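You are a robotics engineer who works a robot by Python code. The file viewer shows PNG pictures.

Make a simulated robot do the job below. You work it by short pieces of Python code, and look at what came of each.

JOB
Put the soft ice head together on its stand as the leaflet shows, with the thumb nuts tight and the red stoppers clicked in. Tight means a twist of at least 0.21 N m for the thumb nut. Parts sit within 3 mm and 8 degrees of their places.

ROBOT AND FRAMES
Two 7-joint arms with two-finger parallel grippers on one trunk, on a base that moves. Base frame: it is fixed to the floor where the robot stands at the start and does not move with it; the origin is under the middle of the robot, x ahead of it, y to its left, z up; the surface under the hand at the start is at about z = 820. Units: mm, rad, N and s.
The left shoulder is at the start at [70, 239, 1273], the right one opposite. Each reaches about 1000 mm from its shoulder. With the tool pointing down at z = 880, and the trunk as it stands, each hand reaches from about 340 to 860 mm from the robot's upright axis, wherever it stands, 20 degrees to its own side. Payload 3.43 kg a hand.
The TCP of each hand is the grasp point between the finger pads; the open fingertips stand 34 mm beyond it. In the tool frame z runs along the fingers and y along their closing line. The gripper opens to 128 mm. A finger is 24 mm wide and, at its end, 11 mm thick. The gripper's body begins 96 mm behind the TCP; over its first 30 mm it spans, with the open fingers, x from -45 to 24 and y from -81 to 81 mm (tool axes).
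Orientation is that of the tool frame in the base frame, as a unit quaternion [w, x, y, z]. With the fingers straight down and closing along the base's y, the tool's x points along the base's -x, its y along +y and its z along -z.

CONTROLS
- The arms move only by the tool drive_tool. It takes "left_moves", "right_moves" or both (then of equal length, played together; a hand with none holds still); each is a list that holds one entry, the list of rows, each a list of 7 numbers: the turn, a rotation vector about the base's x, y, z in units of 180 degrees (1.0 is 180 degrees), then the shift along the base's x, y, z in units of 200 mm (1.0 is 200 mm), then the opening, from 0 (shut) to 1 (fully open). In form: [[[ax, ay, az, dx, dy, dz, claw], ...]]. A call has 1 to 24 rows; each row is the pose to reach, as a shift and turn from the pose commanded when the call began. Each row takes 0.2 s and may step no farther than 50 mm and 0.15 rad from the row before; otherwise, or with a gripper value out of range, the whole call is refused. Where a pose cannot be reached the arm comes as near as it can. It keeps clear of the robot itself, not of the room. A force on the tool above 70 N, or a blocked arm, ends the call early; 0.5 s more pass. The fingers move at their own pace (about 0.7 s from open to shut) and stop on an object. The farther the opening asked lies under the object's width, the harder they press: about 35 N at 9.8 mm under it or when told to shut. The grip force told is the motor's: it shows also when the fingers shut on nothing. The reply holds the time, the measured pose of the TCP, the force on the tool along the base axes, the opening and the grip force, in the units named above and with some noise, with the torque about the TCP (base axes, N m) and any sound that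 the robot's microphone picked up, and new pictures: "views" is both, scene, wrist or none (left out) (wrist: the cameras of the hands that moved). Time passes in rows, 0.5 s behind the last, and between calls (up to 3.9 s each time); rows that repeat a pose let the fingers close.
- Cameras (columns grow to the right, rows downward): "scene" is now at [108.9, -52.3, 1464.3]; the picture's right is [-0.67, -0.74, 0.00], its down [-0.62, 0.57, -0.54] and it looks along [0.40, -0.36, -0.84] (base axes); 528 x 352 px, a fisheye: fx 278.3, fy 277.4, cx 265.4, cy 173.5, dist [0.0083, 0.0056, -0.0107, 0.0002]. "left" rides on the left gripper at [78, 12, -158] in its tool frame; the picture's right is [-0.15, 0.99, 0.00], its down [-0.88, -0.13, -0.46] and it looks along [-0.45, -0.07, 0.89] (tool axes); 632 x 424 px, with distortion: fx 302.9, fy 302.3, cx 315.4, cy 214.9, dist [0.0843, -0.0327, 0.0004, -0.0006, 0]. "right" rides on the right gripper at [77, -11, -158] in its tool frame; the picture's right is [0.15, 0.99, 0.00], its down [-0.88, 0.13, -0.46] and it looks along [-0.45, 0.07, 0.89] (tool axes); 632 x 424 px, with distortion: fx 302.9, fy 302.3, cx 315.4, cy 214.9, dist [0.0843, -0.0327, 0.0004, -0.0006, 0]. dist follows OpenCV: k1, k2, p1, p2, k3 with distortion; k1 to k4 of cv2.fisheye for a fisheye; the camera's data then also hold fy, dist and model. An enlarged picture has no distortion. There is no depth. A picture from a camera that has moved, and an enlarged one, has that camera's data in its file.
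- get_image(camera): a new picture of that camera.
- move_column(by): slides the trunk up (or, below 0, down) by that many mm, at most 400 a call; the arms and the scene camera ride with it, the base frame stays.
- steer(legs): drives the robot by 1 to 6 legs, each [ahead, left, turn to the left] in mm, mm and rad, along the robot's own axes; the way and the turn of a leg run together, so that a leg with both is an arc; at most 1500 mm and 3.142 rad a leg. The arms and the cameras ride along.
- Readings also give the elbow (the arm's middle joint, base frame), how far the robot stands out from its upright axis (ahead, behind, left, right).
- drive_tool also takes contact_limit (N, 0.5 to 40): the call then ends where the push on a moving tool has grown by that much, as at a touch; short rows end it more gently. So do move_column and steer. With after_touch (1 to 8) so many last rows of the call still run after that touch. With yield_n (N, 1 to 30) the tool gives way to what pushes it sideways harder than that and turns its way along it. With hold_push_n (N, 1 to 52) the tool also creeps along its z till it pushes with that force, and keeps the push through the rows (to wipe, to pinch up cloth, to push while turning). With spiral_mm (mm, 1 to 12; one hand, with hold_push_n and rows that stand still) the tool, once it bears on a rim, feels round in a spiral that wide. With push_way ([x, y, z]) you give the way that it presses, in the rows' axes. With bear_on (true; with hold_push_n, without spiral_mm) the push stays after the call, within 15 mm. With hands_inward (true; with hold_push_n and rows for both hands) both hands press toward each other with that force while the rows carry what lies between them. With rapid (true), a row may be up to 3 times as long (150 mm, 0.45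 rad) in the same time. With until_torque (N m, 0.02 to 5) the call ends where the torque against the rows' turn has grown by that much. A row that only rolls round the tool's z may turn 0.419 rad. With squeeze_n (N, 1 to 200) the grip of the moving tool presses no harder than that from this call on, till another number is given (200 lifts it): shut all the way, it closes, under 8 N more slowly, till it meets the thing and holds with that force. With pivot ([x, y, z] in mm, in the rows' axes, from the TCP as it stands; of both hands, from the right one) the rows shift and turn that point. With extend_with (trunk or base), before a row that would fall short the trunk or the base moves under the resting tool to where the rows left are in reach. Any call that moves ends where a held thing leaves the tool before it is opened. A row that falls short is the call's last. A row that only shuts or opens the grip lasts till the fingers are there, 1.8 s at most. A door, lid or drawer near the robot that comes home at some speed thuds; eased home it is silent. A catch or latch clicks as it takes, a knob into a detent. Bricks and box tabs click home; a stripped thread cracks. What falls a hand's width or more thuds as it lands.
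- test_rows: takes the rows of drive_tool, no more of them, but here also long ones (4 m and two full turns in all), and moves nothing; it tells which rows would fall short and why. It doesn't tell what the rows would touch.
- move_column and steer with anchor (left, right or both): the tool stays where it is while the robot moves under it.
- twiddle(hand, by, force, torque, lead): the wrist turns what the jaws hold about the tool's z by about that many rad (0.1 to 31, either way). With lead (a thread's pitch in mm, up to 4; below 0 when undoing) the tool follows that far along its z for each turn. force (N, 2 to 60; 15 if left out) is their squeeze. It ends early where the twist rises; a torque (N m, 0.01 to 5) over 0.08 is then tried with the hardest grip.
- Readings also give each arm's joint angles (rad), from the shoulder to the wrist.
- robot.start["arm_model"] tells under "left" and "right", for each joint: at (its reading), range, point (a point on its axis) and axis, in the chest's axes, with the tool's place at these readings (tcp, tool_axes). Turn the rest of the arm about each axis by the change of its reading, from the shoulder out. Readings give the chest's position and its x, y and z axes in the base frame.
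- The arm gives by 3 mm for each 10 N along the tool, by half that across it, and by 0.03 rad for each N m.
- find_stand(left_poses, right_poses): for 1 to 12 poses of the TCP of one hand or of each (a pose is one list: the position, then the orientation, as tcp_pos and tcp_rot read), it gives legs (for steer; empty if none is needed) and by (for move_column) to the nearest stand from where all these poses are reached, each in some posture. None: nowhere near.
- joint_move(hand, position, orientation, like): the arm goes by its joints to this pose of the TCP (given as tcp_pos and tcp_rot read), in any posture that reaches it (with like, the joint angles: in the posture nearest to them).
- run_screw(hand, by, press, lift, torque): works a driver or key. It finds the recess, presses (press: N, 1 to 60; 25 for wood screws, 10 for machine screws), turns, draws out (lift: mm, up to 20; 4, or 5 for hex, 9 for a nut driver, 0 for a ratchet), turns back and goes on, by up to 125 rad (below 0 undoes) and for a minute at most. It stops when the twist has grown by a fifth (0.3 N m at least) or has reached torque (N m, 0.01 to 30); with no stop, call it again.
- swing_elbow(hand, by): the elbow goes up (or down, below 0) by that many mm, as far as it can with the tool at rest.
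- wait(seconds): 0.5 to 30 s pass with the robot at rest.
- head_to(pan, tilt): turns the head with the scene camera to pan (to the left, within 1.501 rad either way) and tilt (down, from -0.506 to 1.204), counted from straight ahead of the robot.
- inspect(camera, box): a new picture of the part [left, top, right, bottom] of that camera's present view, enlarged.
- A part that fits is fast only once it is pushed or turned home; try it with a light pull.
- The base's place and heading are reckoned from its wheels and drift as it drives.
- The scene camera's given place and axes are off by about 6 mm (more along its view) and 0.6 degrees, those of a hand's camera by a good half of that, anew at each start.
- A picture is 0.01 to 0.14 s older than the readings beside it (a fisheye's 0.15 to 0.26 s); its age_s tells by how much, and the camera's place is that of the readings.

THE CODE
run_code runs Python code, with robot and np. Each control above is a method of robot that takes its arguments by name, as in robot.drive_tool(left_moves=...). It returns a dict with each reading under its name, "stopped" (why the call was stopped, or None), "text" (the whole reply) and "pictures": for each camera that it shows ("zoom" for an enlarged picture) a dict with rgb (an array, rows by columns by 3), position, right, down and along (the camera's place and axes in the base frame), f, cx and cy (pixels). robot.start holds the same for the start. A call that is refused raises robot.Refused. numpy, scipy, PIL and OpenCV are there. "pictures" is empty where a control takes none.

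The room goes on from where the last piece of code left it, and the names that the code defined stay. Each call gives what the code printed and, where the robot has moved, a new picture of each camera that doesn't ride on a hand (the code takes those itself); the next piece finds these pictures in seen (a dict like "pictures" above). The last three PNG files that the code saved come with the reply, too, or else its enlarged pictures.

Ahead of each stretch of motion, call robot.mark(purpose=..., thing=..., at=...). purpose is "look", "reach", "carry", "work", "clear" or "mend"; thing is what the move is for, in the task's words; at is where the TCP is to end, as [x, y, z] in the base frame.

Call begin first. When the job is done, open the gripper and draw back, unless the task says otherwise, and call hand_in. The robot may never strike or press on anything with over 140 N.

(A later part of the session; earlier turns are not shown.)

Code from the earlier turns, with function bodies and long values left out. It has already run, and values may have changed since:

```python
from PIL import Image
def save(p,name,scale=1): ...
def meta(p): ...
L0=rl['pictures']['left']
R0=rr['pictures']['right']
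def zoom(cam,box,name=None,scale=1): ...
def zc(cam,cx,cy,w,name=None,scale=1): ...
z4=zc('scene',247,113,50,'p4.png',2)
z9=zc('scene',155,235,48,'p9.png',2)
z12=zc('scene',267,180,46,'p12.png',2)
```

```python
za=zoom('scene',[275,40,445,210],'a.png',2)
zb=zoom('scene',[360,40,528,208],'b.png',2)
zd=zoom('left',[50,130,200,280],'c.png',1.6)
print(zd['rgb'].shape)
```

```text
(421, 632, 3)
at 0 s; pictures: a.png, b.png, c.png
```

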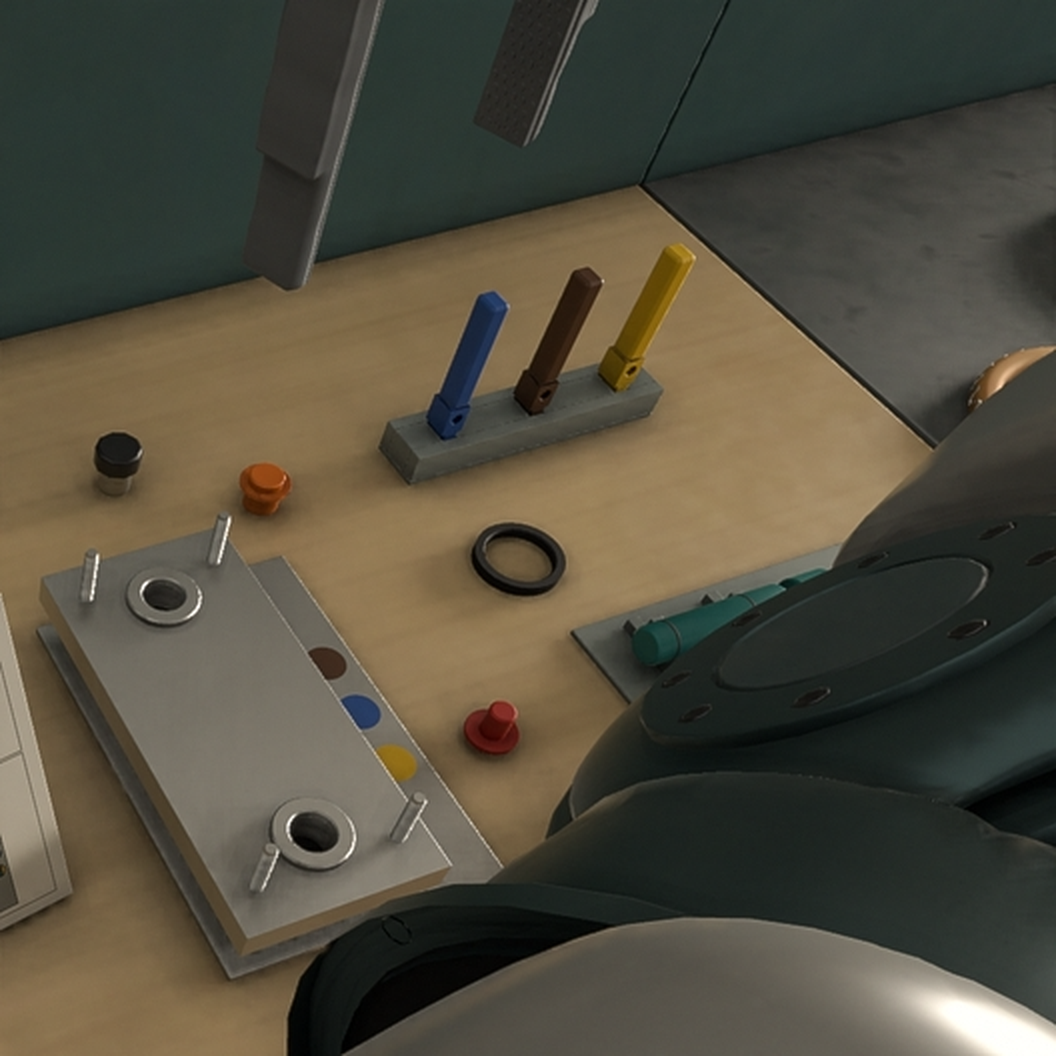

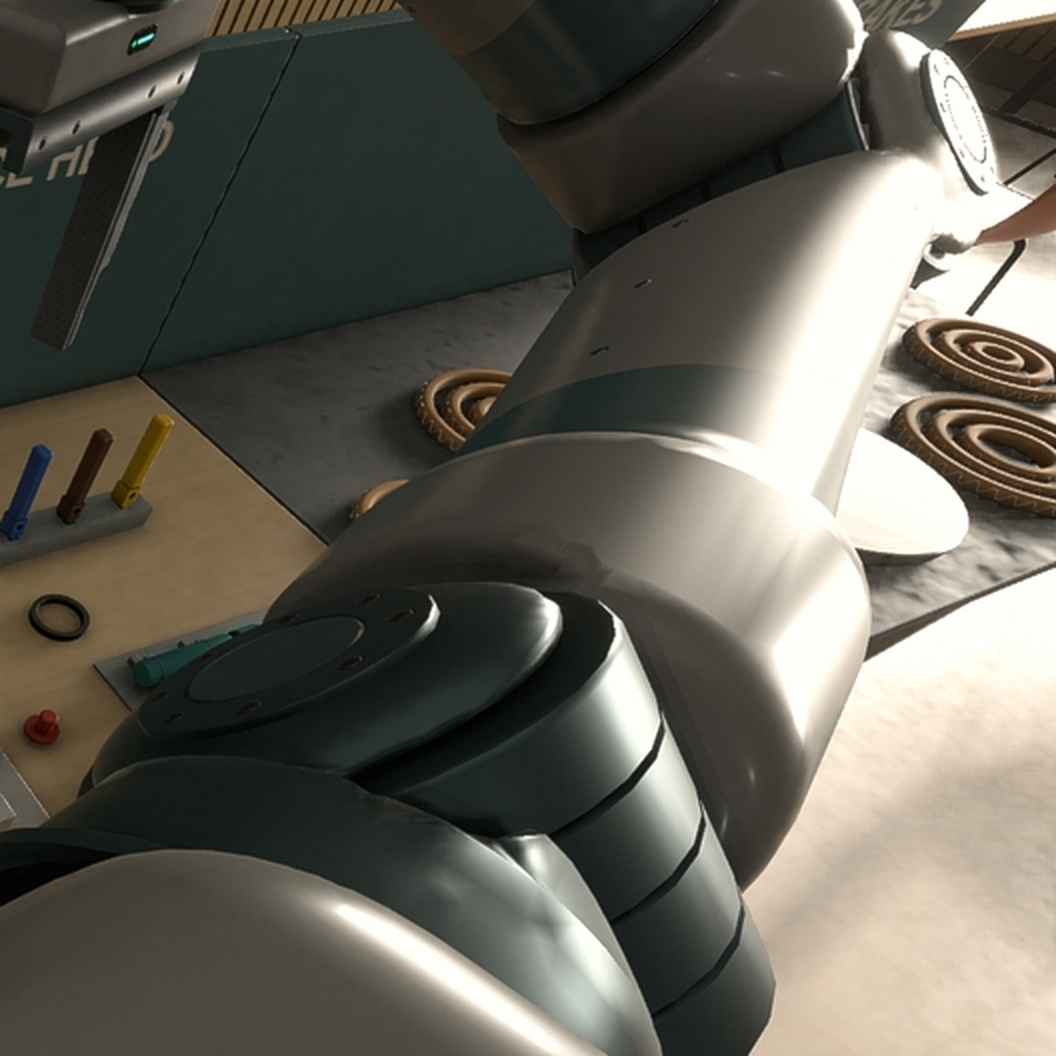

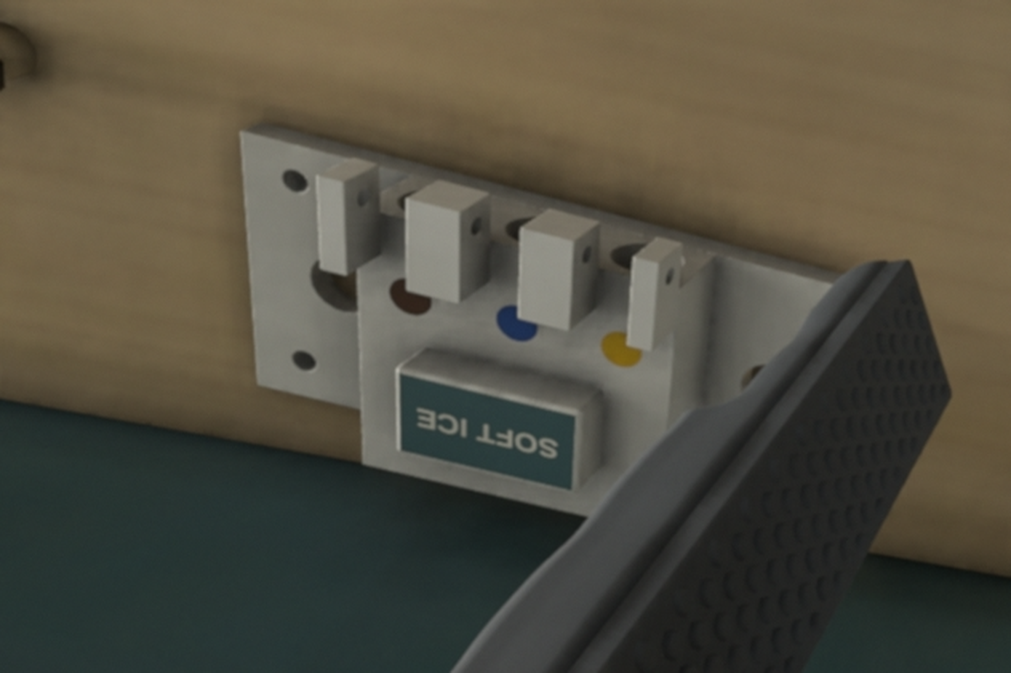

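```python
import cv2
from scipy.spatial.transform import Rotation as Rot
from scipy.optimize import least_squares
np.set_printoptions(precision=2,suppress=True,linewidth=160)
def camR(p):
    R=np.array([p['right'],p['down'],p['along']],float).T
    u,s,vt=np.linalg.svd(R); return u@vt
def proj(p,X):
    X=np.asarray(X,float); sh=X.shape[:-1]
    Y=(X.reshape(-1,3)-np.array(p['position']))@camR(p)
    x=Y[:,0]/Y[:,2]; y=Y[:,1]/Y[:,2]
    m=p.get('model'); fy=p.get('fy',p['f'])
    if m=='radial':
        k1,k2,p1,p2,k3=p['dist']; r2=x*x+y*y
        r2c=np.minimum(r2,2.2)
        s=1+k1*r2c+k2*r2c**2+k3*r2c**3
        x,y=x*s+2*p1*x*y+p2*(r2+2*x*x), y*s+p1*(r2+2*y*y)+2*p2*x*y
    elif m is not None:
        k=p['dist']; rr=np.hypot(Y[:,0],Y[:,1]); th=np.arctan2(rr,Y[:,2])
        thd=th*(1+k[0]*th**2+k[1]*th**4+k[2]*th**6+k[3]*th**8)
        x=Y[:,0]/np.maximum(rr,1e-9)*thd; y=Y[:,1]/np.maximum(rr,1e-9)*thd
    uv=np.stack([p['f']*x+p['cx'],fy*y+p['cy']],-1)
    if m!='fisheye': uv[Y[:,2]<=0]=-1e4
    return uv.reshape(sh+(2,))
def ray(p,u,v):
    m=p.get('model'); fy=p.get('fy',p['f'])
    K=np.array([[p['f'],0,p['cx']],[0,fy,p['cy']],[0,0,1]],float)
    pt=np.array([[[u,v]]],float)
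    if m=='radial': x,y=cv2.undistortPointsIter(pt,K,np.array(p['dist'],float),None,None,(cv2.TERM_CRITERIA_COUNT,50,0))[0,0]
    elif m is not None: x,y=cv2.fisheye.undistortPoints(pt,K,np.array(p['dist'],float))[0,0]
    else: x,y=(u-p['cx'])/p['f'],(v-p['cy'])/fy
    d=camR(p)@np.array([x,y,1.]); return d/np.linalg.norm(d)
def onz(p,u,v,z):
    d=ray(p,u,v); o=np.array(p['position'],float); return o+d*(z-o[2])/d[2]
def tri(obs):
    A=np.zeros((3,3)); b=np.zeros(3)
    for p,u,v in obs:
        d=ray(p,u,v); M=np.eye(3)-np.outer(d,d); A+=M; b+=M@np.array(p['position'])
    X=np.linalg.solve(A,b)
    res=[np.linalg.norm(np.cross(ray(p,u,v),X-np.array(p['position']))) for p,u,v in obs]
    return X,np.array(res)
def ortho(p,x0,x1,y0,y1,z,res=1.0):
    # picture up = +x, right = -y
    xs=np.arange(x1,x0,-res); ys=np.arange(y1,y0,-res)
    G=np.stack(np.broadcast_arrays(xs[:,None],ys[None,:],np.array(z,float)),-1)
    uv=proj(p,G).astype(np.float32)
    return cv2.remap(p['rgb'].astype(np.uint8),uv[...,0],uv[...,1],cv2.INTER_CUBIC)
def grid(im,x0,x1,y0,y1,res,step=100):
    im=im.copy()
    for x in np.arange(np.ceil(x0/step)*step,x1,step):
        r=int(round((x1-x)/res)); cv2.line(im,(0,r),(im.shape[1],r),(0,255,255),1); cv2.putText(im,str(int(x)),(2,r-2),0,0.45,(255,255,0),1)
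    for y in np.arange(np.ceil(y0/step)*step,y1,step):
        c=int(round((y1-y)/res)); cv2.line(im,(c,0),(c,im.shape[0]),(0,255,255),1); cv2.putText(im,str(int(y)),(c+2,12),0,0.45,(255,255,0),1)
    return im
S0=robot.get_image(camera='scene')['pictures']['scene']; print(meta(S0))
ext=(-100,800,-1100,200)
for nm,p in (('os',S0),('ol',L0),('or',R0)):
    Image.fromarray(grid(ortho(p,*ext,820,1.0),*ext,1.0)).save(nm+'.png')
```

```text
{'position': array([ 108.9,  -52.3, 1464.3]), 'right': array([-0.67, -0.74,  0.  ]), 'down': array([-0.62,  0.57, -0.54]), 'along': array([ 0.4 , -0.36, -0.84]), 'f': 278.3, 'cx': 265.4, 'cy': 173.5, 'fy': 277.4, 'dist': array([ 0.01,  0.01, -0.01,  0.  ]), 'model': 'fisheye', 'age_s': 0.233}
at 0 s; pictures: os.png, ol.png, or.png
```

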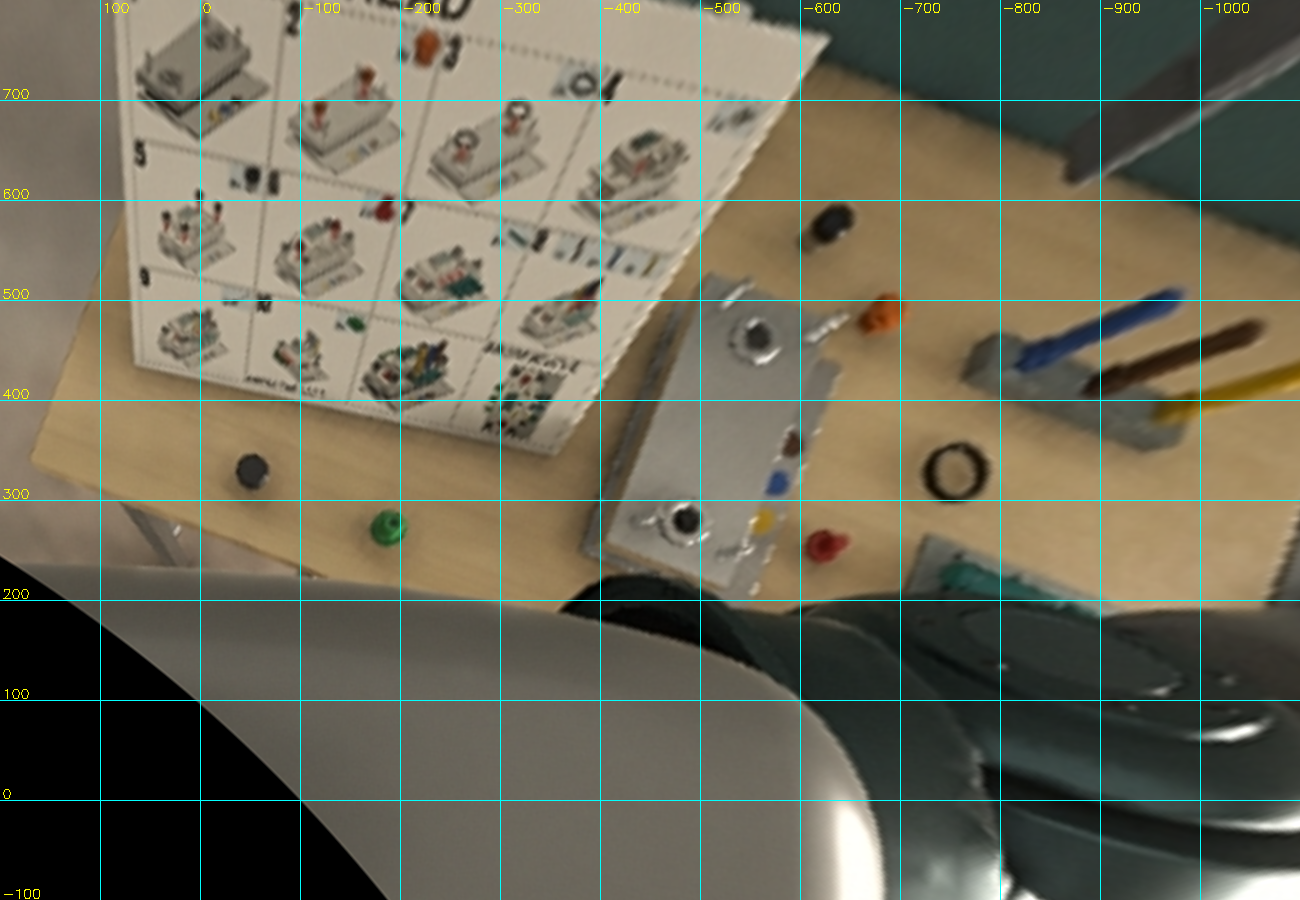

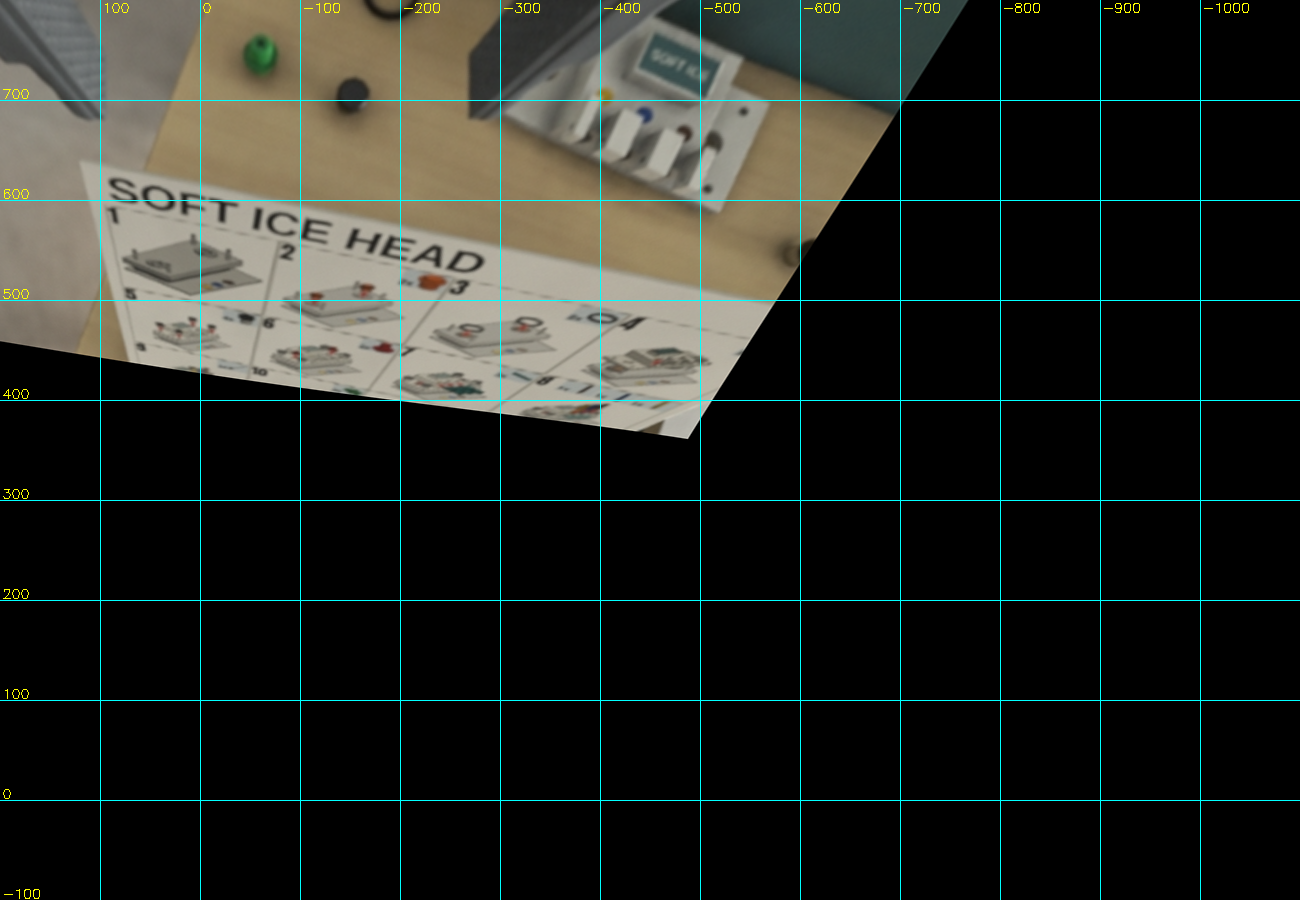

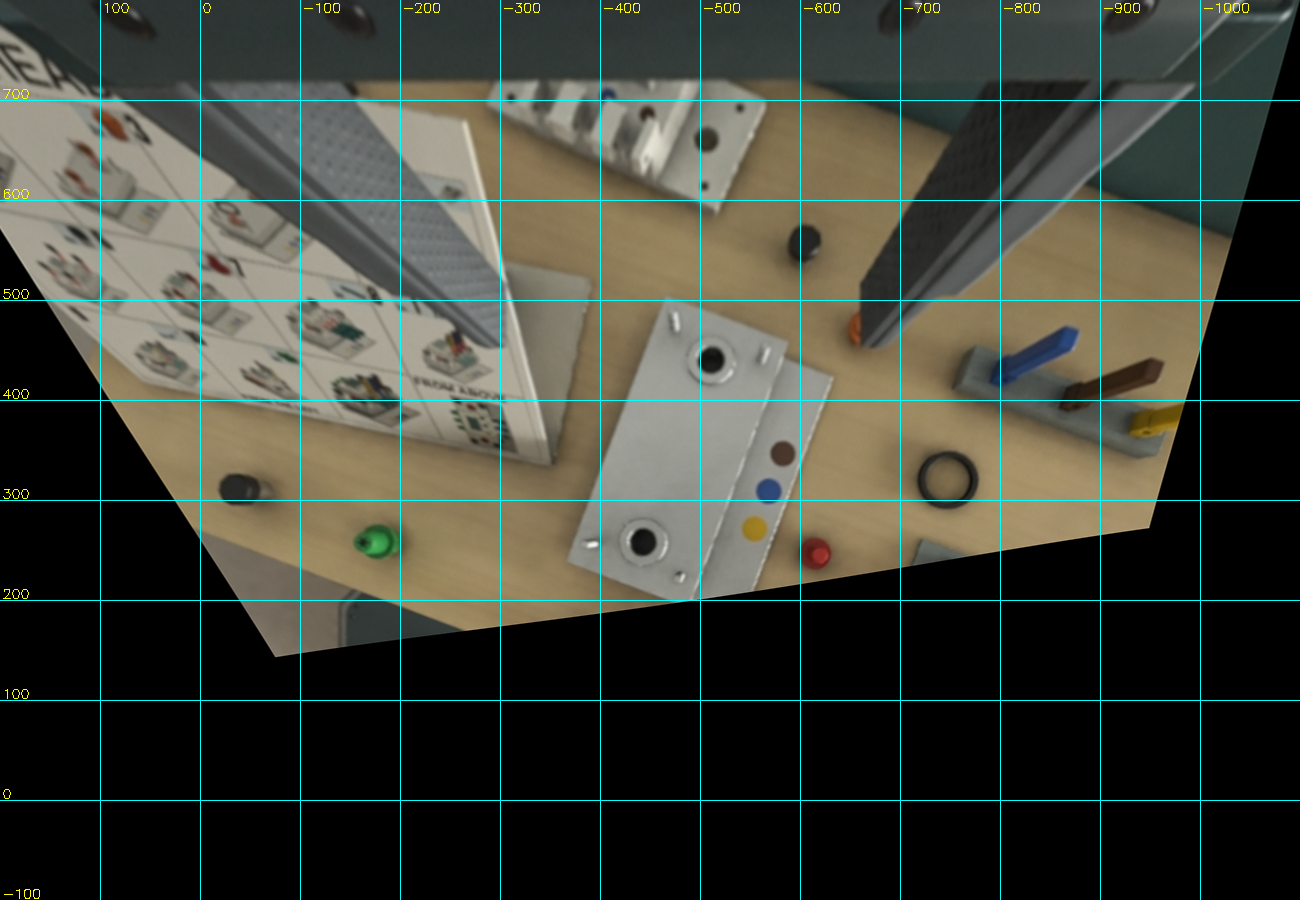

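```python
def h(p,u,v,s=2): return (p,(u+.5)/s-.5,(v+.5)/s-.5)
print('leaf TR',tri([h(z4,769,-10),h(R0,791,560)]))
print('leaf TR',tri([(S0,263.5,73),h(R0,791,560)]))
print('leaf TL',tri([(S0,77,150),h(L0,855,273)]))
print('leaf BR',tri([h(z12,855,603),h(R0,803,230)]))
print('leaf BL',tri([h(z9,315,905),h(R0,1218,385)]))
print('hole near',tri([h(za,313,832),h(R0,711,105)]))
print('hole far',tri([h(za,164,595),h(R0,595,322)]))
print('corner',tri([h(za,246,938),h(R0,815,95)]))
print('corner',tri([h(za,40,578),h(R0,636,393)]))
print('brown',tri([h(za,326,663),h(R0,522,201)]))
print('ring',tri([h(za,518,556),h(R0,306,124)]))
print('blue top',tri([h(za,491,300),h(R0,175,285)]))
print('nut top',tri([h(za,118,447),h(R0,486,425)]))
for i in range(4):
    p=robot.get_image(camera='right'); q=p['pictures']['right']; print(list(p.keys()),q['position'],np.array(q['along'])*1000)
p=robot.inspect(camera='right',box=[0,0,200,134]); print(meta(p['pictures']['zoom']))
import inspect as ins
print([m for m in dir(robot) if not m.startswith('_')])
```

```text
leaf TR (array([ 477.52, -382.46, 1084.64]), array([0.64, 0.64]))
leaf TR (array([ 475.94, -384.49, 1092.71]), array([4.29, 4.29]))
leaf TL (array([ 560.79,   25.95, 1108.79]), array([0.45, 0.45]))
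leaf BR (array([ 336.41, -350.21,  829.59]), array([2.02, 2.02]))
leaf BL (array([425.17,  63.46, 820.94]), array([6.61, 6.61]))
hole near (array([ 261.05, -448.82,  875.93]), array([1.94, 1.94]))
hole far (array([ 423.36, -509.47,  881.38]), array([3.46, 3.46]))
corner (array([ 245.12, -378.66,  868.41]), array([1.6, 1.6]))
corner (array([ 482.89, -467.14,  877.72]), array([4.68, 4.68]))
brown (array([ 346.59, -580.  ,  832.93]), array([1.6, 1.6]))
ring (array([ 318.54, -739.04,  837.42]), array([1.83, 1.83]))
blue top (array([ 413.82, -772.32,  959.73]), array([1.28, 1.28]))
nut top (array([ 539.89, -595.45,  864.89]), array([5.03, 5.03]))
['stopped', 'text', 'taken', 'pictures'] [ 273.  -502.2 1354.4] [ 450.4   65.4 -890.4]
['stopped', 'text', 'taken', 'pictures'] [ 273.  -502.2 1354.4] [ 450.4   65.4 -890.4]
['stopped', 'text', 'taken', 'pictures'] [ 273.  -502.2 1354.4] [ 450.4   65.4 -890.4]
['stopped', 'text', 'taken', 'pictures'] [ 273.  -502.2 1354.4] [ 450.4   65.4 -890.4]
{'position': array([ 273. , -502.2, 1354.4]), 'right': array([-0.15,  0.99, -0.  ]), 'down': array([0.88, 0.13, 0.46]), 'along': array([ 0.45,  0.07, -0.89]), 'f': 979.8, 'cx': 979.5, 'cy': 670.5, 'age_s': 0.032}
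['Refused', 'start']
at 0 s; pictures: 025_zoom.png
```

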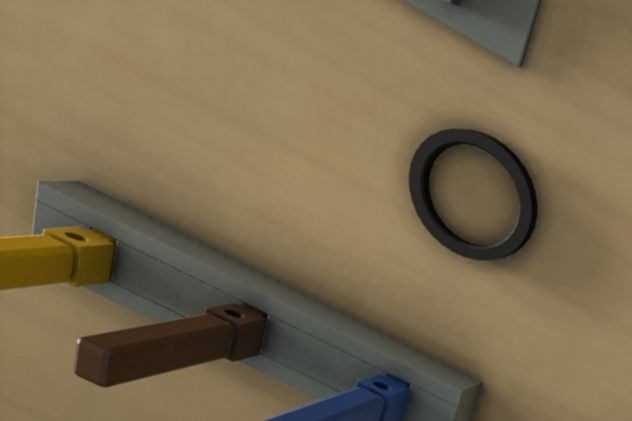

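```python
def q2R(q): return Rot.from_quat([q[1],q[2],q[3],q[0]]).as_matrix()
def R2q(R):
    q=Rot.from_matrix(R).as_quat(); return [float(q[3]),float(q[0]),float(q[1]),float(q[2])]
def Rz(a): return Rot.from_rotvec([0,0,a]).as_matrix()
def Rx(a): return Rot.from_rotvec([a,0,0]).as_matrix()
def Ry(a): return Rot.from_rotvec([0,a,0]).as_matrix()
RD=np.diag([-1.,1,-1])
D=np.deg2rad
last=dict(robot.start)
def pose(hand,r=None):
    r=r or last
    return np.array(r[hand+'_tcp_pos'],float), q2R(r[hand+'_tcp_rot'])
def mkrow(p0,R0_,p,R,w):
    rv=Rot.from_matrix(R@R0_.T).as_rotvec()/np.pi
    return [float(x) for x in rv]+[float(x) for x in (np.array(p)-p0)/200]+[float(np.clip(w/128,0,1))]
def test(hand,poses):
    p0,R0_=pose(hand)
    rows=[mkrow(p0,R0_,p,R,60) for p,R in poses]
    return robot.test_rows(**{hand+'_moves':[rows]})
r=test('right',[([330,-100,930],RD)]); print(r)
for hand,p in [('right',[280,-100,930]),('right',[250,-250,860]),('right',[220,-300,860]),('left',[330,-50,930]),('left',[260,300,860]),('left',[770,380,860]),('left',[760,100,930]),('right',[760,100,930])]:
    print(hand,p,test(hand,[(p,RD)])['text'])
```

```text
{'stopped': None, 'text': 'right hand would fall short: row 1 (row 1: joint 4 at its end (1 is at the shoulder); short by 325.0 mm and 0.0 rad; another posture of the arm reaches the last pose; with extend_with the robot looks for a place from which the rows are in reach)', 'right hand would fall short': 'row 1 (row 1: joint 4 at its end (1 is at the shoulder); short by 325.0 mm and 0.0 rad; another posture of the arm reaches the last pose; with extend_with the robot looks for a place from which the rows are in reach)', 'pictures': {}}
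right [280, -100, 930] right hand would fall short: row 1 (row 1: joint 4 at its end (1 is at the shoulder); short by 351.0 mm and 0.0 rad; the last pose is in reach with the trunk moved by 100.0 mm; with extend_with the robot looks for a place from which the rows are in reach)
right [250, -250, 860] right hand would fall short: row 1 (row 1: joint 4 at its end (1 is at the shoulder); short by 297.0 mm and 0.0 rad; the last pose is in reach with the trunk moved by 100.0 mm; with extend_with the robot looks for a place from which the rows are in reach)
right [220, -300, 860] right hand would fall short: row 1 (row 1: joint 4 at its end (1 is at the shoulder); short by 283.0 mm and 0.0 rad; the last pose is in reach with the trunk moved by 100.0 mm; with extend_with the robot looks for a place from which the rows are in reach)
left [330, -50, 930] every row is in reach
left [260, 300, 860] left hand would fall short: row 1 (row 1: joint 4 at its end (1 is at the shoulder); short by 207.0 mm and 0.0 rad; the last pose is in reach with the trunk moved by 100.0 mm; with extend_with the robot looks for a place from which the rows are in reach)
left [770, 380, 860] every row is in reach
left [760, 100, 930] every row is in reach
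right [760, 100, 930] right hand would fall short: row 1 (row 1: the arm would meet the other arm; short by 378.0 mm and 0.0 rad; no clear posture reaches the last pose from here; it does with the base 100.0 mm ahead and 0.0 to the left; it does with the tool turned by [0.367, -0.367, 0.0] rad about the base axes; with extend_with the robot looks for a place from which the rows are in reach)
at 0 s; pictures: scene
```

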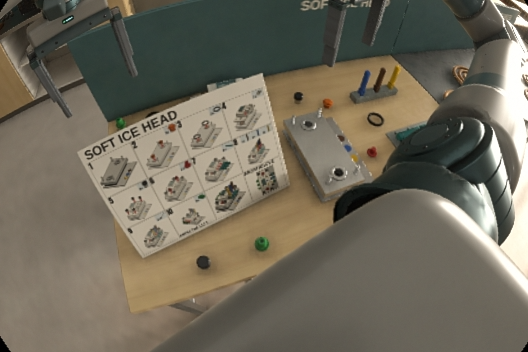

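```python
AM=robot.start['arm_model']
def fk(hand,q):
    m=AM[hand]; T=np.eye(4); pts=[]; axs=[]
    for i in range(7):
        a=np.array(m['axis'][i]); a=a/np.linalg.norm(a); c=np.array(m['point'][i])
        pts.append(T[:3,:3]@c+T[:3,3]); axs.append(T[:3,:3]@a)
        R=cv2.Rodrigues(a*(q[i]-m['at'][i]))[0]; Ti=np.eye(4); Ti[:3,:3]=R; Ti[:3,3]=c-R@c; T=T@Ti
    p=T[:3,:3]@np.array(m['tcp'])+T[:3,3]; R=T[:3,:3]@np.array(m['tool_axes']).T
    return p,R,np.array(pts),np.array(axs)
def ik(hand,p,R,q0,it=60,wmid=0.0):
    rng=np.array(AM[hand]['range']); q=np.array(q0,float)
    for k in range(it):
        pp,RR,pts,axs=fk(hand,q)
        e=np.r_[(p-pp)/300,cv2.Rodrigues(R@RR.T)[0].ravel()]
        if np.linalg.norm(e)<1e-4 and (wmid==0 or k>30): break
        J=np.vstack([np.cross(axs,pp-pts).T/300,axs.T])
        W=np.ones(7)
        for rep in range(3):
            Jw=J*W; Ji=Jw.T@np.linalg.inv(Jw@Jw.T+1e-4*np.eye(6)); dq=W*(Ji@e)
            if wmid:
                g=(q-rng.mean(1))/((rng[:,1]-rng[:,0])/2); dq+=W*((np.eye(7)-Ji@Jw)@(-wmid*g**5*W))
            bad=((q+dq<rng[:,0]+.02)&(dq<0))|((q+dq>rng[:,1]-.02)&(dq>0))
            if not bad.any(): break
            W[bad]=0
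        n=np.abs(dq).max()
        if n>0.3: dq*=0.3/n
        q=np.clip(q+dq,rng[:,0]+.02,rng[:,1]-.02)
    pp,RR,pts,axs=fk(hand,q)
    return q,np.linalg.norm(p-pp),np.linalg.norm(cv2.Rodrigues(R@RR.T)[0]),pts
for hand in ('left','right'):
    p,R,pts,axs=fk(hand,np.zeros(7)); print(hand,p,'\n',R,'\n',pts,'\n',axs)
```

```text
left [   69.24   239.93 -1001.  ] 
 [[-1.  0.  0.]
 [ 0.  1. -0.]
 [-0. -0. -1.]] 
 [[  65.8   166.      0.2 ]
 [  65.87  242.2     0.01]
 [  66.28  241.93 -128.55]
 [  99.98  241.19 -428.3 ]
 [  67.7   240.96 -536.11]
 [  68.51  240.46 -765.  ]
 [  68.71  240.33 -820.  ]] 
 [[ 0. -1.  0.]
 [ 1. -0.  0.]
 [-0.  0.  1.]
 [ 0. -1.  0.]
 [-0.  0.  1.]
 [ 0. -1.  0.]
 [-0.  0.  1.]]
right [  68.86 -238.72 -999.82] 
 [[-1.  0.  0.]
 [ 0.  1. -0.]
 [-0. -0. -1.]] 
 [[  65.8  -160.5     0.9 ]
 [  65.82 -236.7     1.09]
 [  66.23 -236.91 -127.43]
 [  99.82 -237.63 -427.14]
 [  67.46 -237.82 -535.02]
 [  68.19 -238.34 -763.82]
 [  68.34 -238.38 -818.82]] 
 [[ 0. -1.  0.]
 [-1.  0. -0.]
 [ 0. -0. -1.]
 [-0. -1.  0.]
 [ 0. -0. -1.]
 [-0. -1.  0.]
 [ 0. -0. -1.]]
at 0 s; pictures: none, as the robot has not moved
```

```python
TH=D(-20.5)
U=np.array([np.cos(TH),np.sin(TH),0]); V=np.array([-np.sin(TH),np.cos(TH),0]); Z=np.array([0,0,1.])
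def W(u,v,z): return u*U+v*V+z*Z
def T(p): p=np.asarray(p,float); return np.stack([p@U,p@V,p@Z],-1)
def upd(r):
    global last
    if 'left_tcp_pos' in r or 'right_tcp_pos' in r: last={**last,**r}
    return r
def leg_to(u,v,hd):
    x,y,h0=last['robot x, y, heading']
    d=W(u,v,0)-np.array([x,y,0]); dt=hd-h0
    w=Rz(-(h0+dt/2))@d/np.sinc(dt/2/np.pi)
    return [float(w[0]),float(w[1]),float(dt)]
lg=leg_to(15,-290,TH); print(lg)
robot.mark(purpose='reach',thing='stand of the soft ice head',at=[float(x) for x in W(366,-782,1295)])
r=upd(robot.move_column(by=100)); 
r=upd(robot.steer(legs=[lg])); print(r['text'])
robot.mark(purpose='look',thing='parts on the table',at=[float(x) for x in last['right_tcp_pos']])
r=upd(robot.head_to(pan=-0.15,tilt=1.0)); print(r['text'])
S1=r['pictures']['scene']; save(S1,'s1.png',2)
```

```text
[-39.84152629777506, -289.81016723225224, -0.35979249665883756]
time_s: 4.9
left_tcp_pos: [418.0, -541.0, 1302.0]
left_tcp_rot: [-0.001, 0.178, 0.984, 0.001]
left_ft_force: [-0.8, 0.6, -1.1]
left_ft_torque: [-0.01, 0.0, 0.02]
left_gripper_width: 128.0
left_grasp_force: 0.0
left_joint angles: [1.843, 0.127, -1.492, 1.517, 1.836, -1.695, 1.417]
left_elbow: [449.4, -205.0, 1488.4]
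right_tcp_pos: [63.0, -861.7, 1295.7]
right_tcp_rot: [0.0, 0.179, 0.984, 0.001]
right_ft_force: [-0.2, 0.1, 0.0]
right_ft_torque: [0.02, 0.0, -0.02]
right_gripper_width: 127.9
right_grasp_force: 0.2
right_joint angles: [0.625, 1.552, -0.079, 2.227, -1.23, 2.004, -2.403]
right_elbow: [-231.9, -941.3, 1383.8]
trunk travel left (down, up): [-852.0, 88.0]
robot x, y, heading: [-94.9, -277.4, -0.358]
stands out: [615.0, 299.0, 324.0, 744.0]
chest position: [-89.5, -282.7, 1372.1]
chest axes: [[0.9362, -0.3514, -0.0035], [0.3514, 0.9362, 0.0016], [0.0028, -0.0027, 1.0]]
head pan, tilt: [-0.738, 0.997]
time_s: 6.3
left_tcp_pos: [416.0, -540.7, 1303.3]
left_tcp_rot: [-0.001, 0.178, 0.984, 0.001]
left_ft_force: [-0.4, 0.0, -0.1]
left_ft_torque: [0.02, -0.02, -0.01]
left_gripper_width: 128.0
left_grasp_force: 0.2
left_joint angles: [1.843, 0.127, -1.492, 1.517, 1.836, -1.695, 1.417]
left_elbow: [449.4, -205.0, 1488.4]
right_tcp_pos: [61.2, -861.8, 1296.0]
right_tcp_rot: [0.0, 0.179, 0.984, 0.001]
right_ft_force: [-0.1, -0.6, 0.5]
right_ft_torque: [0.02, 0.05, -0.01]
right_gripper_width: 127.9
right_grasp_force: 0.0
right_joint angles: [0.623, 1.553, -0.079, 2.225, -1.23, 2.004, -2.403]
right_elbow: [-231.9, -941.3, 1383.8]
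trunk travel left (down, up): [-852.0, 88.0]
robot x, y, heading: [-94.9, -277.4, -0.358]
stands out: [615.0, 299.0, 322.0, 745.0]
chest position: [-89.6, -284.8, 1372.3]
chest axes: [[0.9361, -0.3516, -0.0033], [0.3516, 0.9361, 0.0021], [0.0023, -0.0032, 1.0]]
head pan, tilt: [-0.15, 0.998]
at 6 s; pictures: scene, s1.png
```

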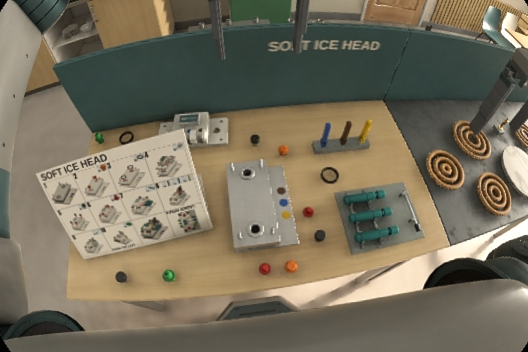

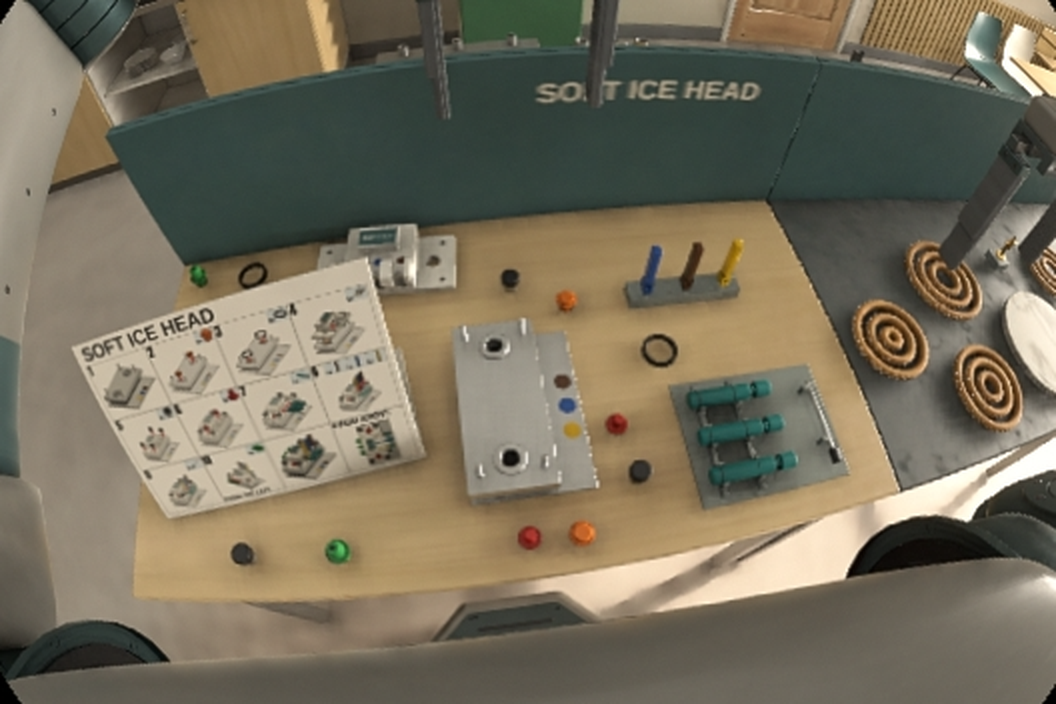

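```python
def orthoT(p,u0,u1,v0,v1,z,res=1.0):
    us=np.arange(u1,u0,-res); vs=np.arange(v1,v0,-res)
    G=us[:,None,None]*U+vs[None,:,None]*V+z*Z
    uv=proj(p,G).astype(np.float32)
    return cv2.remap(p['rgb'].astype(np.uint8),uv[...,0],uv[...,1],cv2.INTER_CUBIC)
S1=seen['scene']
ext=(150,950,-1000,320)
Image.fromarray(grid(orthoT(S1,*ext,825,1.0),*ext,1.0)).save('o1.png')
zt=zc('scene',380,218,96,'t.png',2)
zf=zc('scene',280,235,96,'f.png',2)
```

```text
at 6 s; pictures: o1.png, t.png, f.png
```

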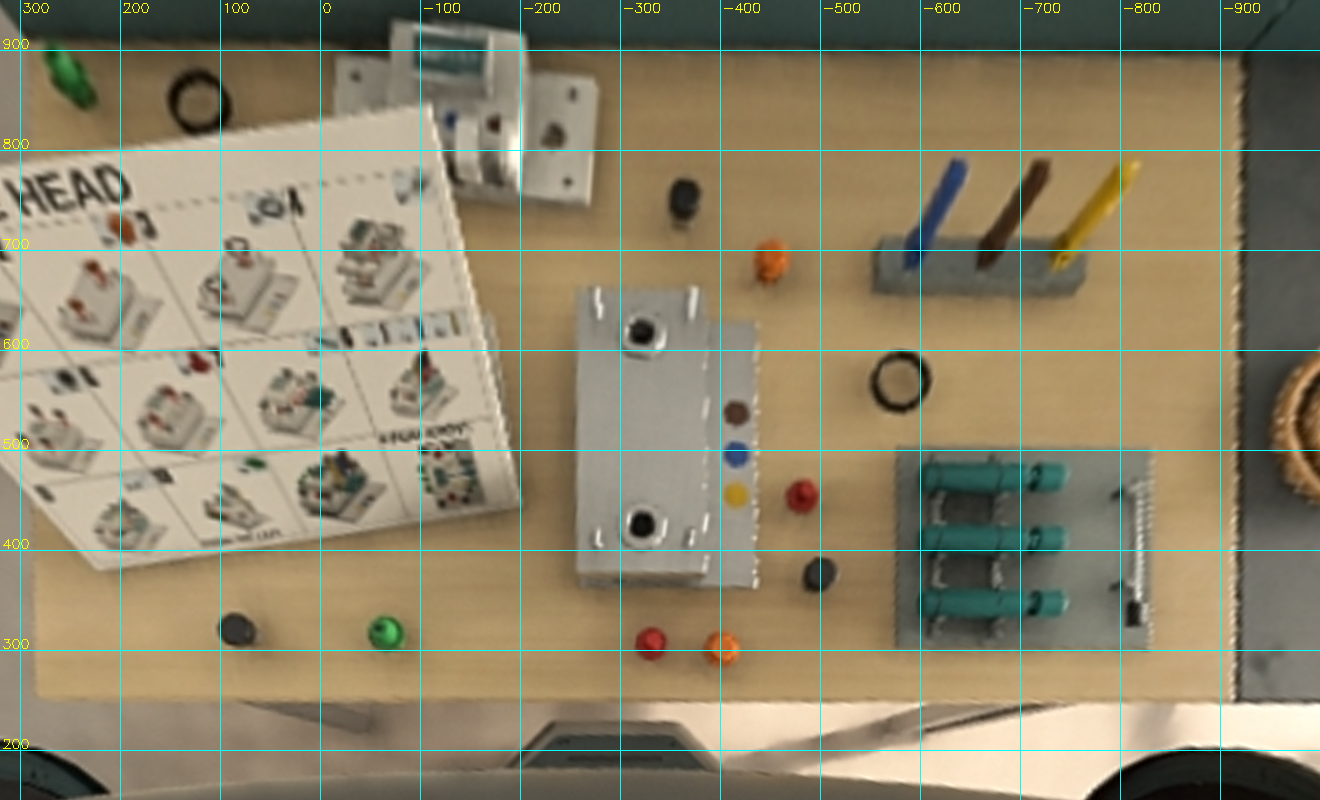

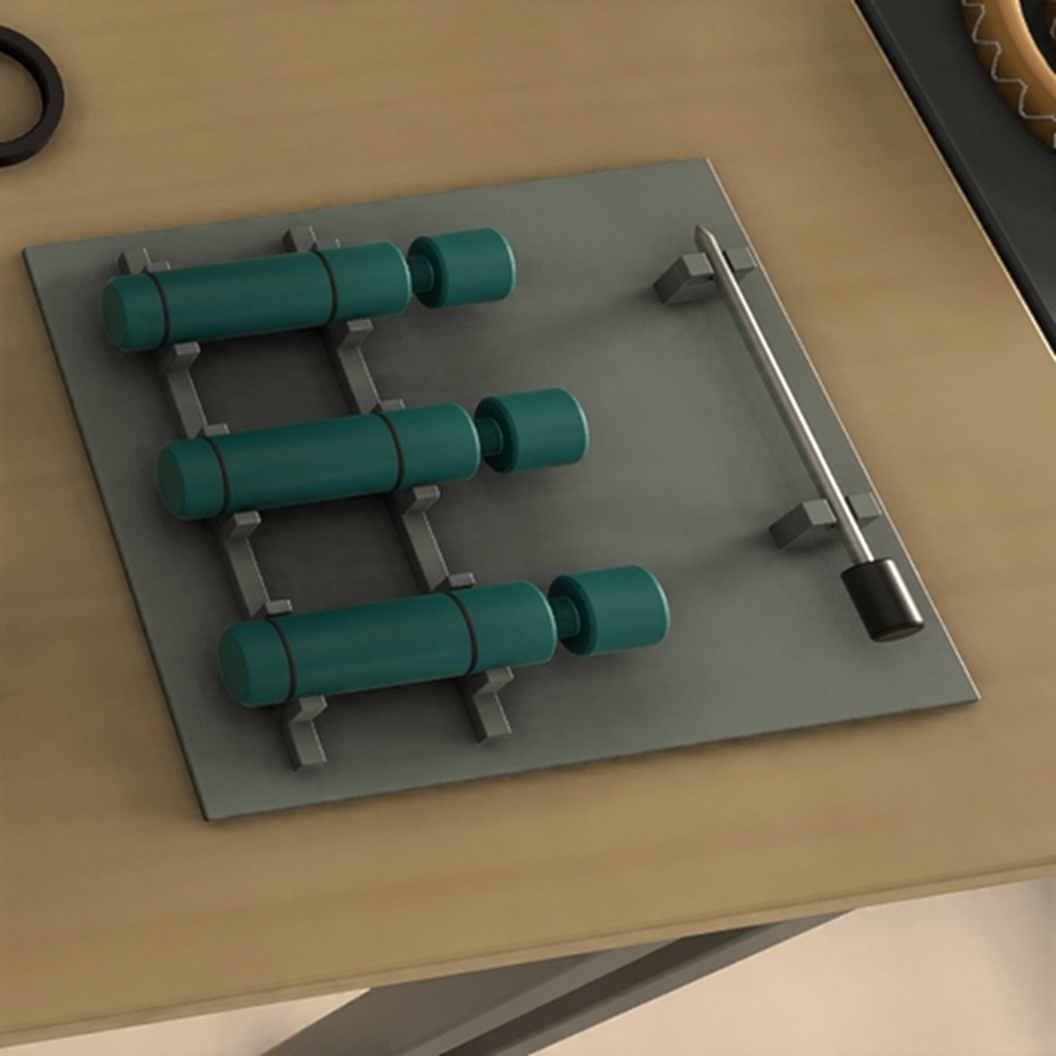

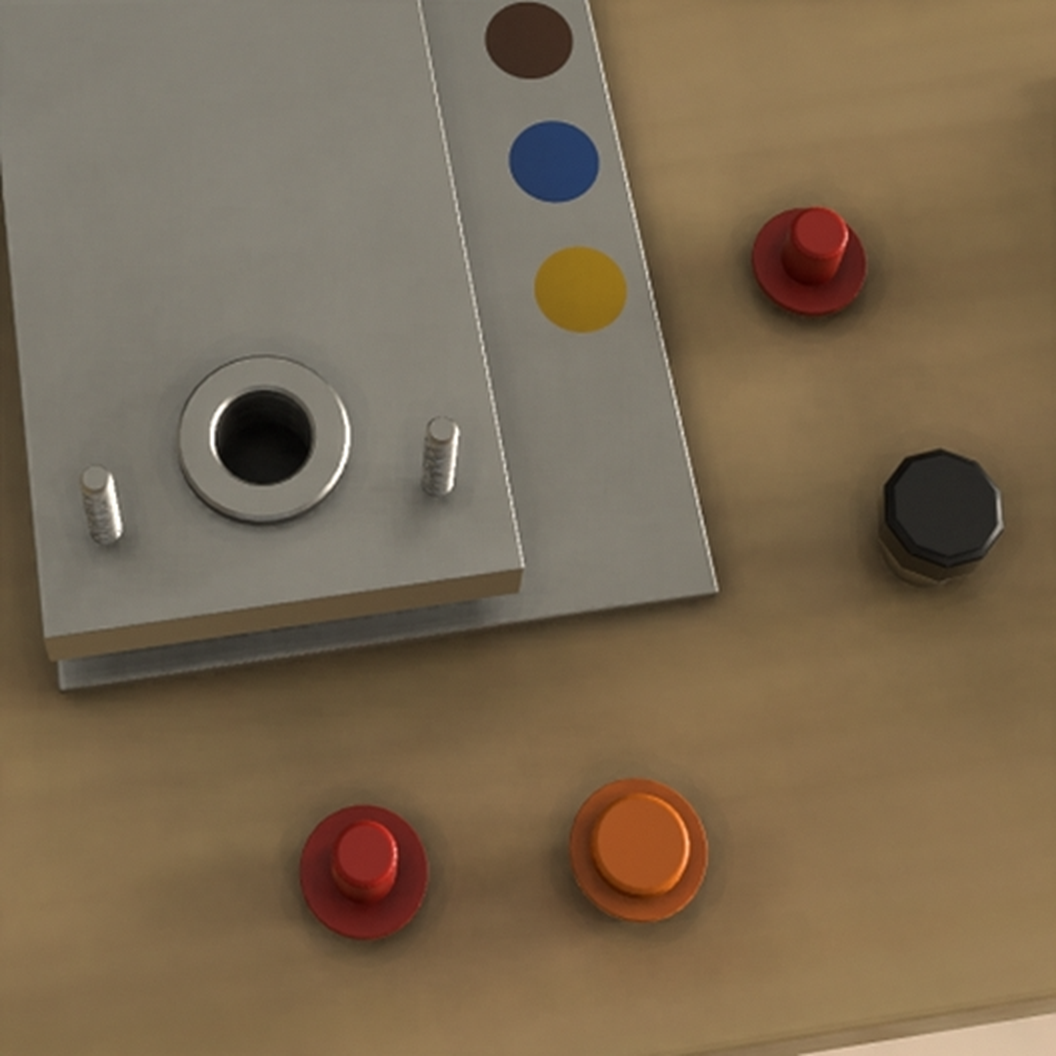

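```python
import time
t=time.time()
L1=robot.get_image(camera='left')['pictures']['left']; R1=robot.get_image(camera='right')['pictures']['right']
print(time.time()-t); t=time.time()
z=zoom('left',[200,0,305,70]); print(time.time()-t, meta(z), z['rgb'].shape)
save(L1,'l1.png',1.6); save(R1,'r1.png',1.6)
```

```text
1.7072968482971191
0.6076478958129883 {'position': array([ 347.1, -505.2, 1459.7]), 'right': array([0.48, 0.87, 0.  ]), 'down': array([ 0.78, -0.43,  0.45]), 'along': array([ 0.4 , -0.22, -0.89]), 'f': 1868.1, 'cx': 693.4, 'cy': 1288.3, 'age_s': 0.019} (421, 632, 3)
at 6 s; pictures: l1.png, r1.png
```

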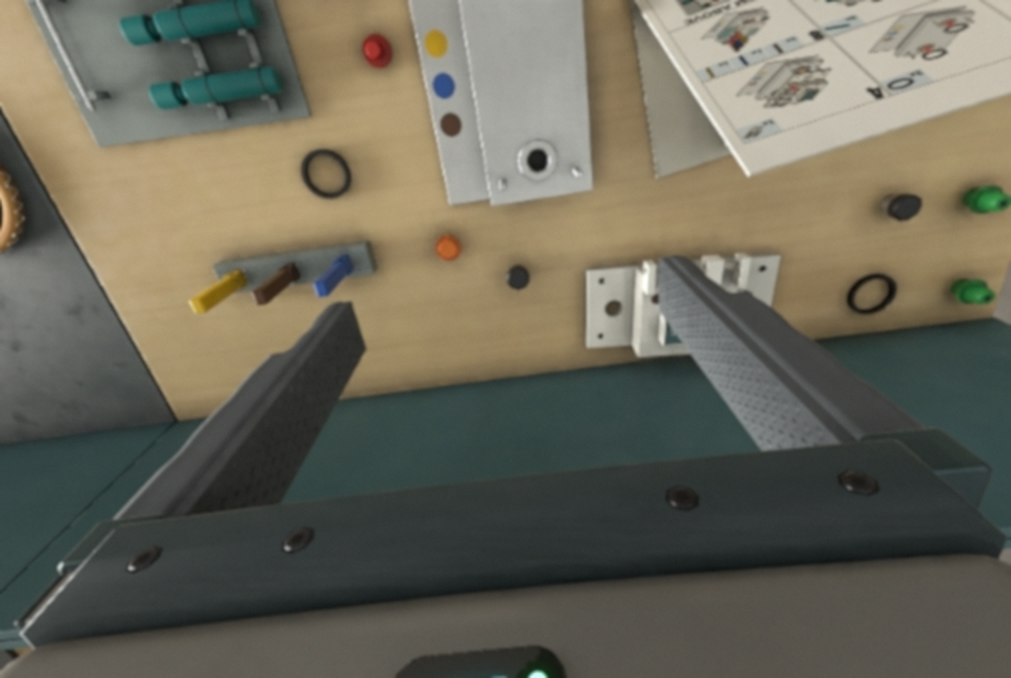

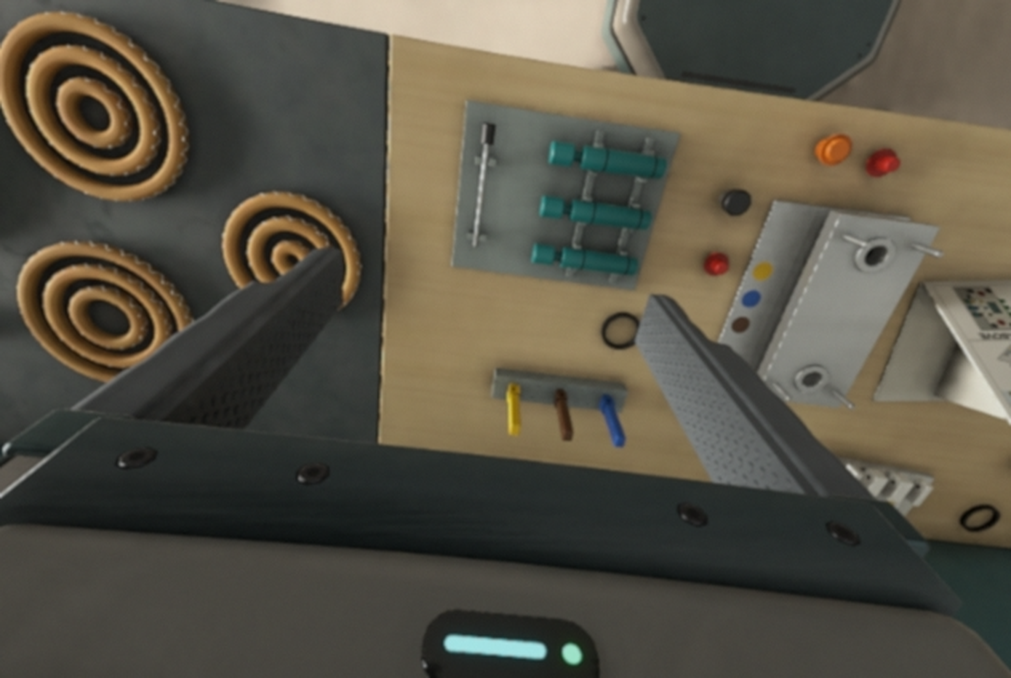

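```python
from concurrent.futures import ThreadPoolExecutor
def mosaic(cam,box,mag=6.0,base=None):
    """sharp pinhole picture of a box (raw pixel coords) made of zoom tiles"""
    Wd,Ht=(528,352) if cam=='scene' else (632,424)
    tw,th=(528/mag,528/mag) if cam=='scene' else (632/mag,421/mag)
    l,t,r,b=box; l=max(l,0);t=max(t,0);r=min(r,Wd);b=min(b,Ht)
    nx=max(1,int(np.ceil((r-l-tw*.12)/(tw*.88)))); ny=max(1,int(np.ceil((b-t-th*.12)/(th*.88))))
    xs=np.linspace(l,r-tw,nx) if nx>1 else [np.clip((l+r-tw)/2,0,Wd-tw)]
    ys=np.linspace(t,b-th,ny) if ny>1 else [np.clip((t+b-th)/2,0,Ht-th)]
    tiles=[zoom(cam,[x,y,x+tw,y+th]) for y in ys for x in xs]
    if len(tiles)==1: out=dict(tiles[0]); out['cam']=cam; return out
    f=np.median([t_['f'] for t_ in tiles])
    x0=min(-t_['cx']/t_['f'] for t_ in tiles)*f; x1=max((t_['rgb'].shape[1]-t_['cx'])/t_['f'] for t_ in tiles)*f
    y0=min(-t_['cy']/t_['f'] for t_ in tiles)*f; y1=max((t_['rgb'].shape[0]-t_['cy'])/t_['f'] for t_ in tiles)*f
    w,hh=int(x1-x0),int(y1-y0); acc=np.zeros((hh,w,3),np.float32); ws=np.zeros((hh,w),np.float32)
    for t_ in tiles:
        s=f/t_['f']; M=np.array([[s,0,-x0-s*t_['cx']],[0,s,-y0-s*t_['cy']]])
        H_,W_=t_['rgb'].shape[:2]
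        wt=np.minimum.outer(np.minimum(np.arange(H_),np.arange(H_)[::-1]),np.minimum(np.arange(W_),np.arange(W_)[::-1])).astype(np.float32).clip(0,40)
        a=cv2.warpAffine(t_['rgb'].astype(np.float32),M,(w,hh),flags=cv2.INTER_CUBIC,borderMode=cv2.BORDER_REPLICATE); ww=cv2.warpAffine(wt,M,(w,hh))
        acc+=a*ww[...,None]; ws+=ww
    out={k:tiles[0][k] for k in ('position','right','down','along')}
    out.update(rgb=(acc/np.maximum(ws,1e-6)[...,None]).clip(0,255).astype(np.uint8),f=f,cx=-x0,cy=-y0,cam=cam)
    return out
MS1=mosaic('scene',[215,125,335,285]); MR1=mosaic('right',[430,75,600,262]); ML1=mosaic('left',[225,0,380,185])
for n,m in (('ms',MS1),('mr',MR1),('ml',ML1)): save(m,n+'.png'); print(m['rgb'].shape,m['f'])
```

```text
(967, 742, 3) 1574.1
(1116, 1006, 3) 1843.1
(1088, 935, 3) 1840.35
at 6 s; pictures: ms.png, mr.png, ml.png
```

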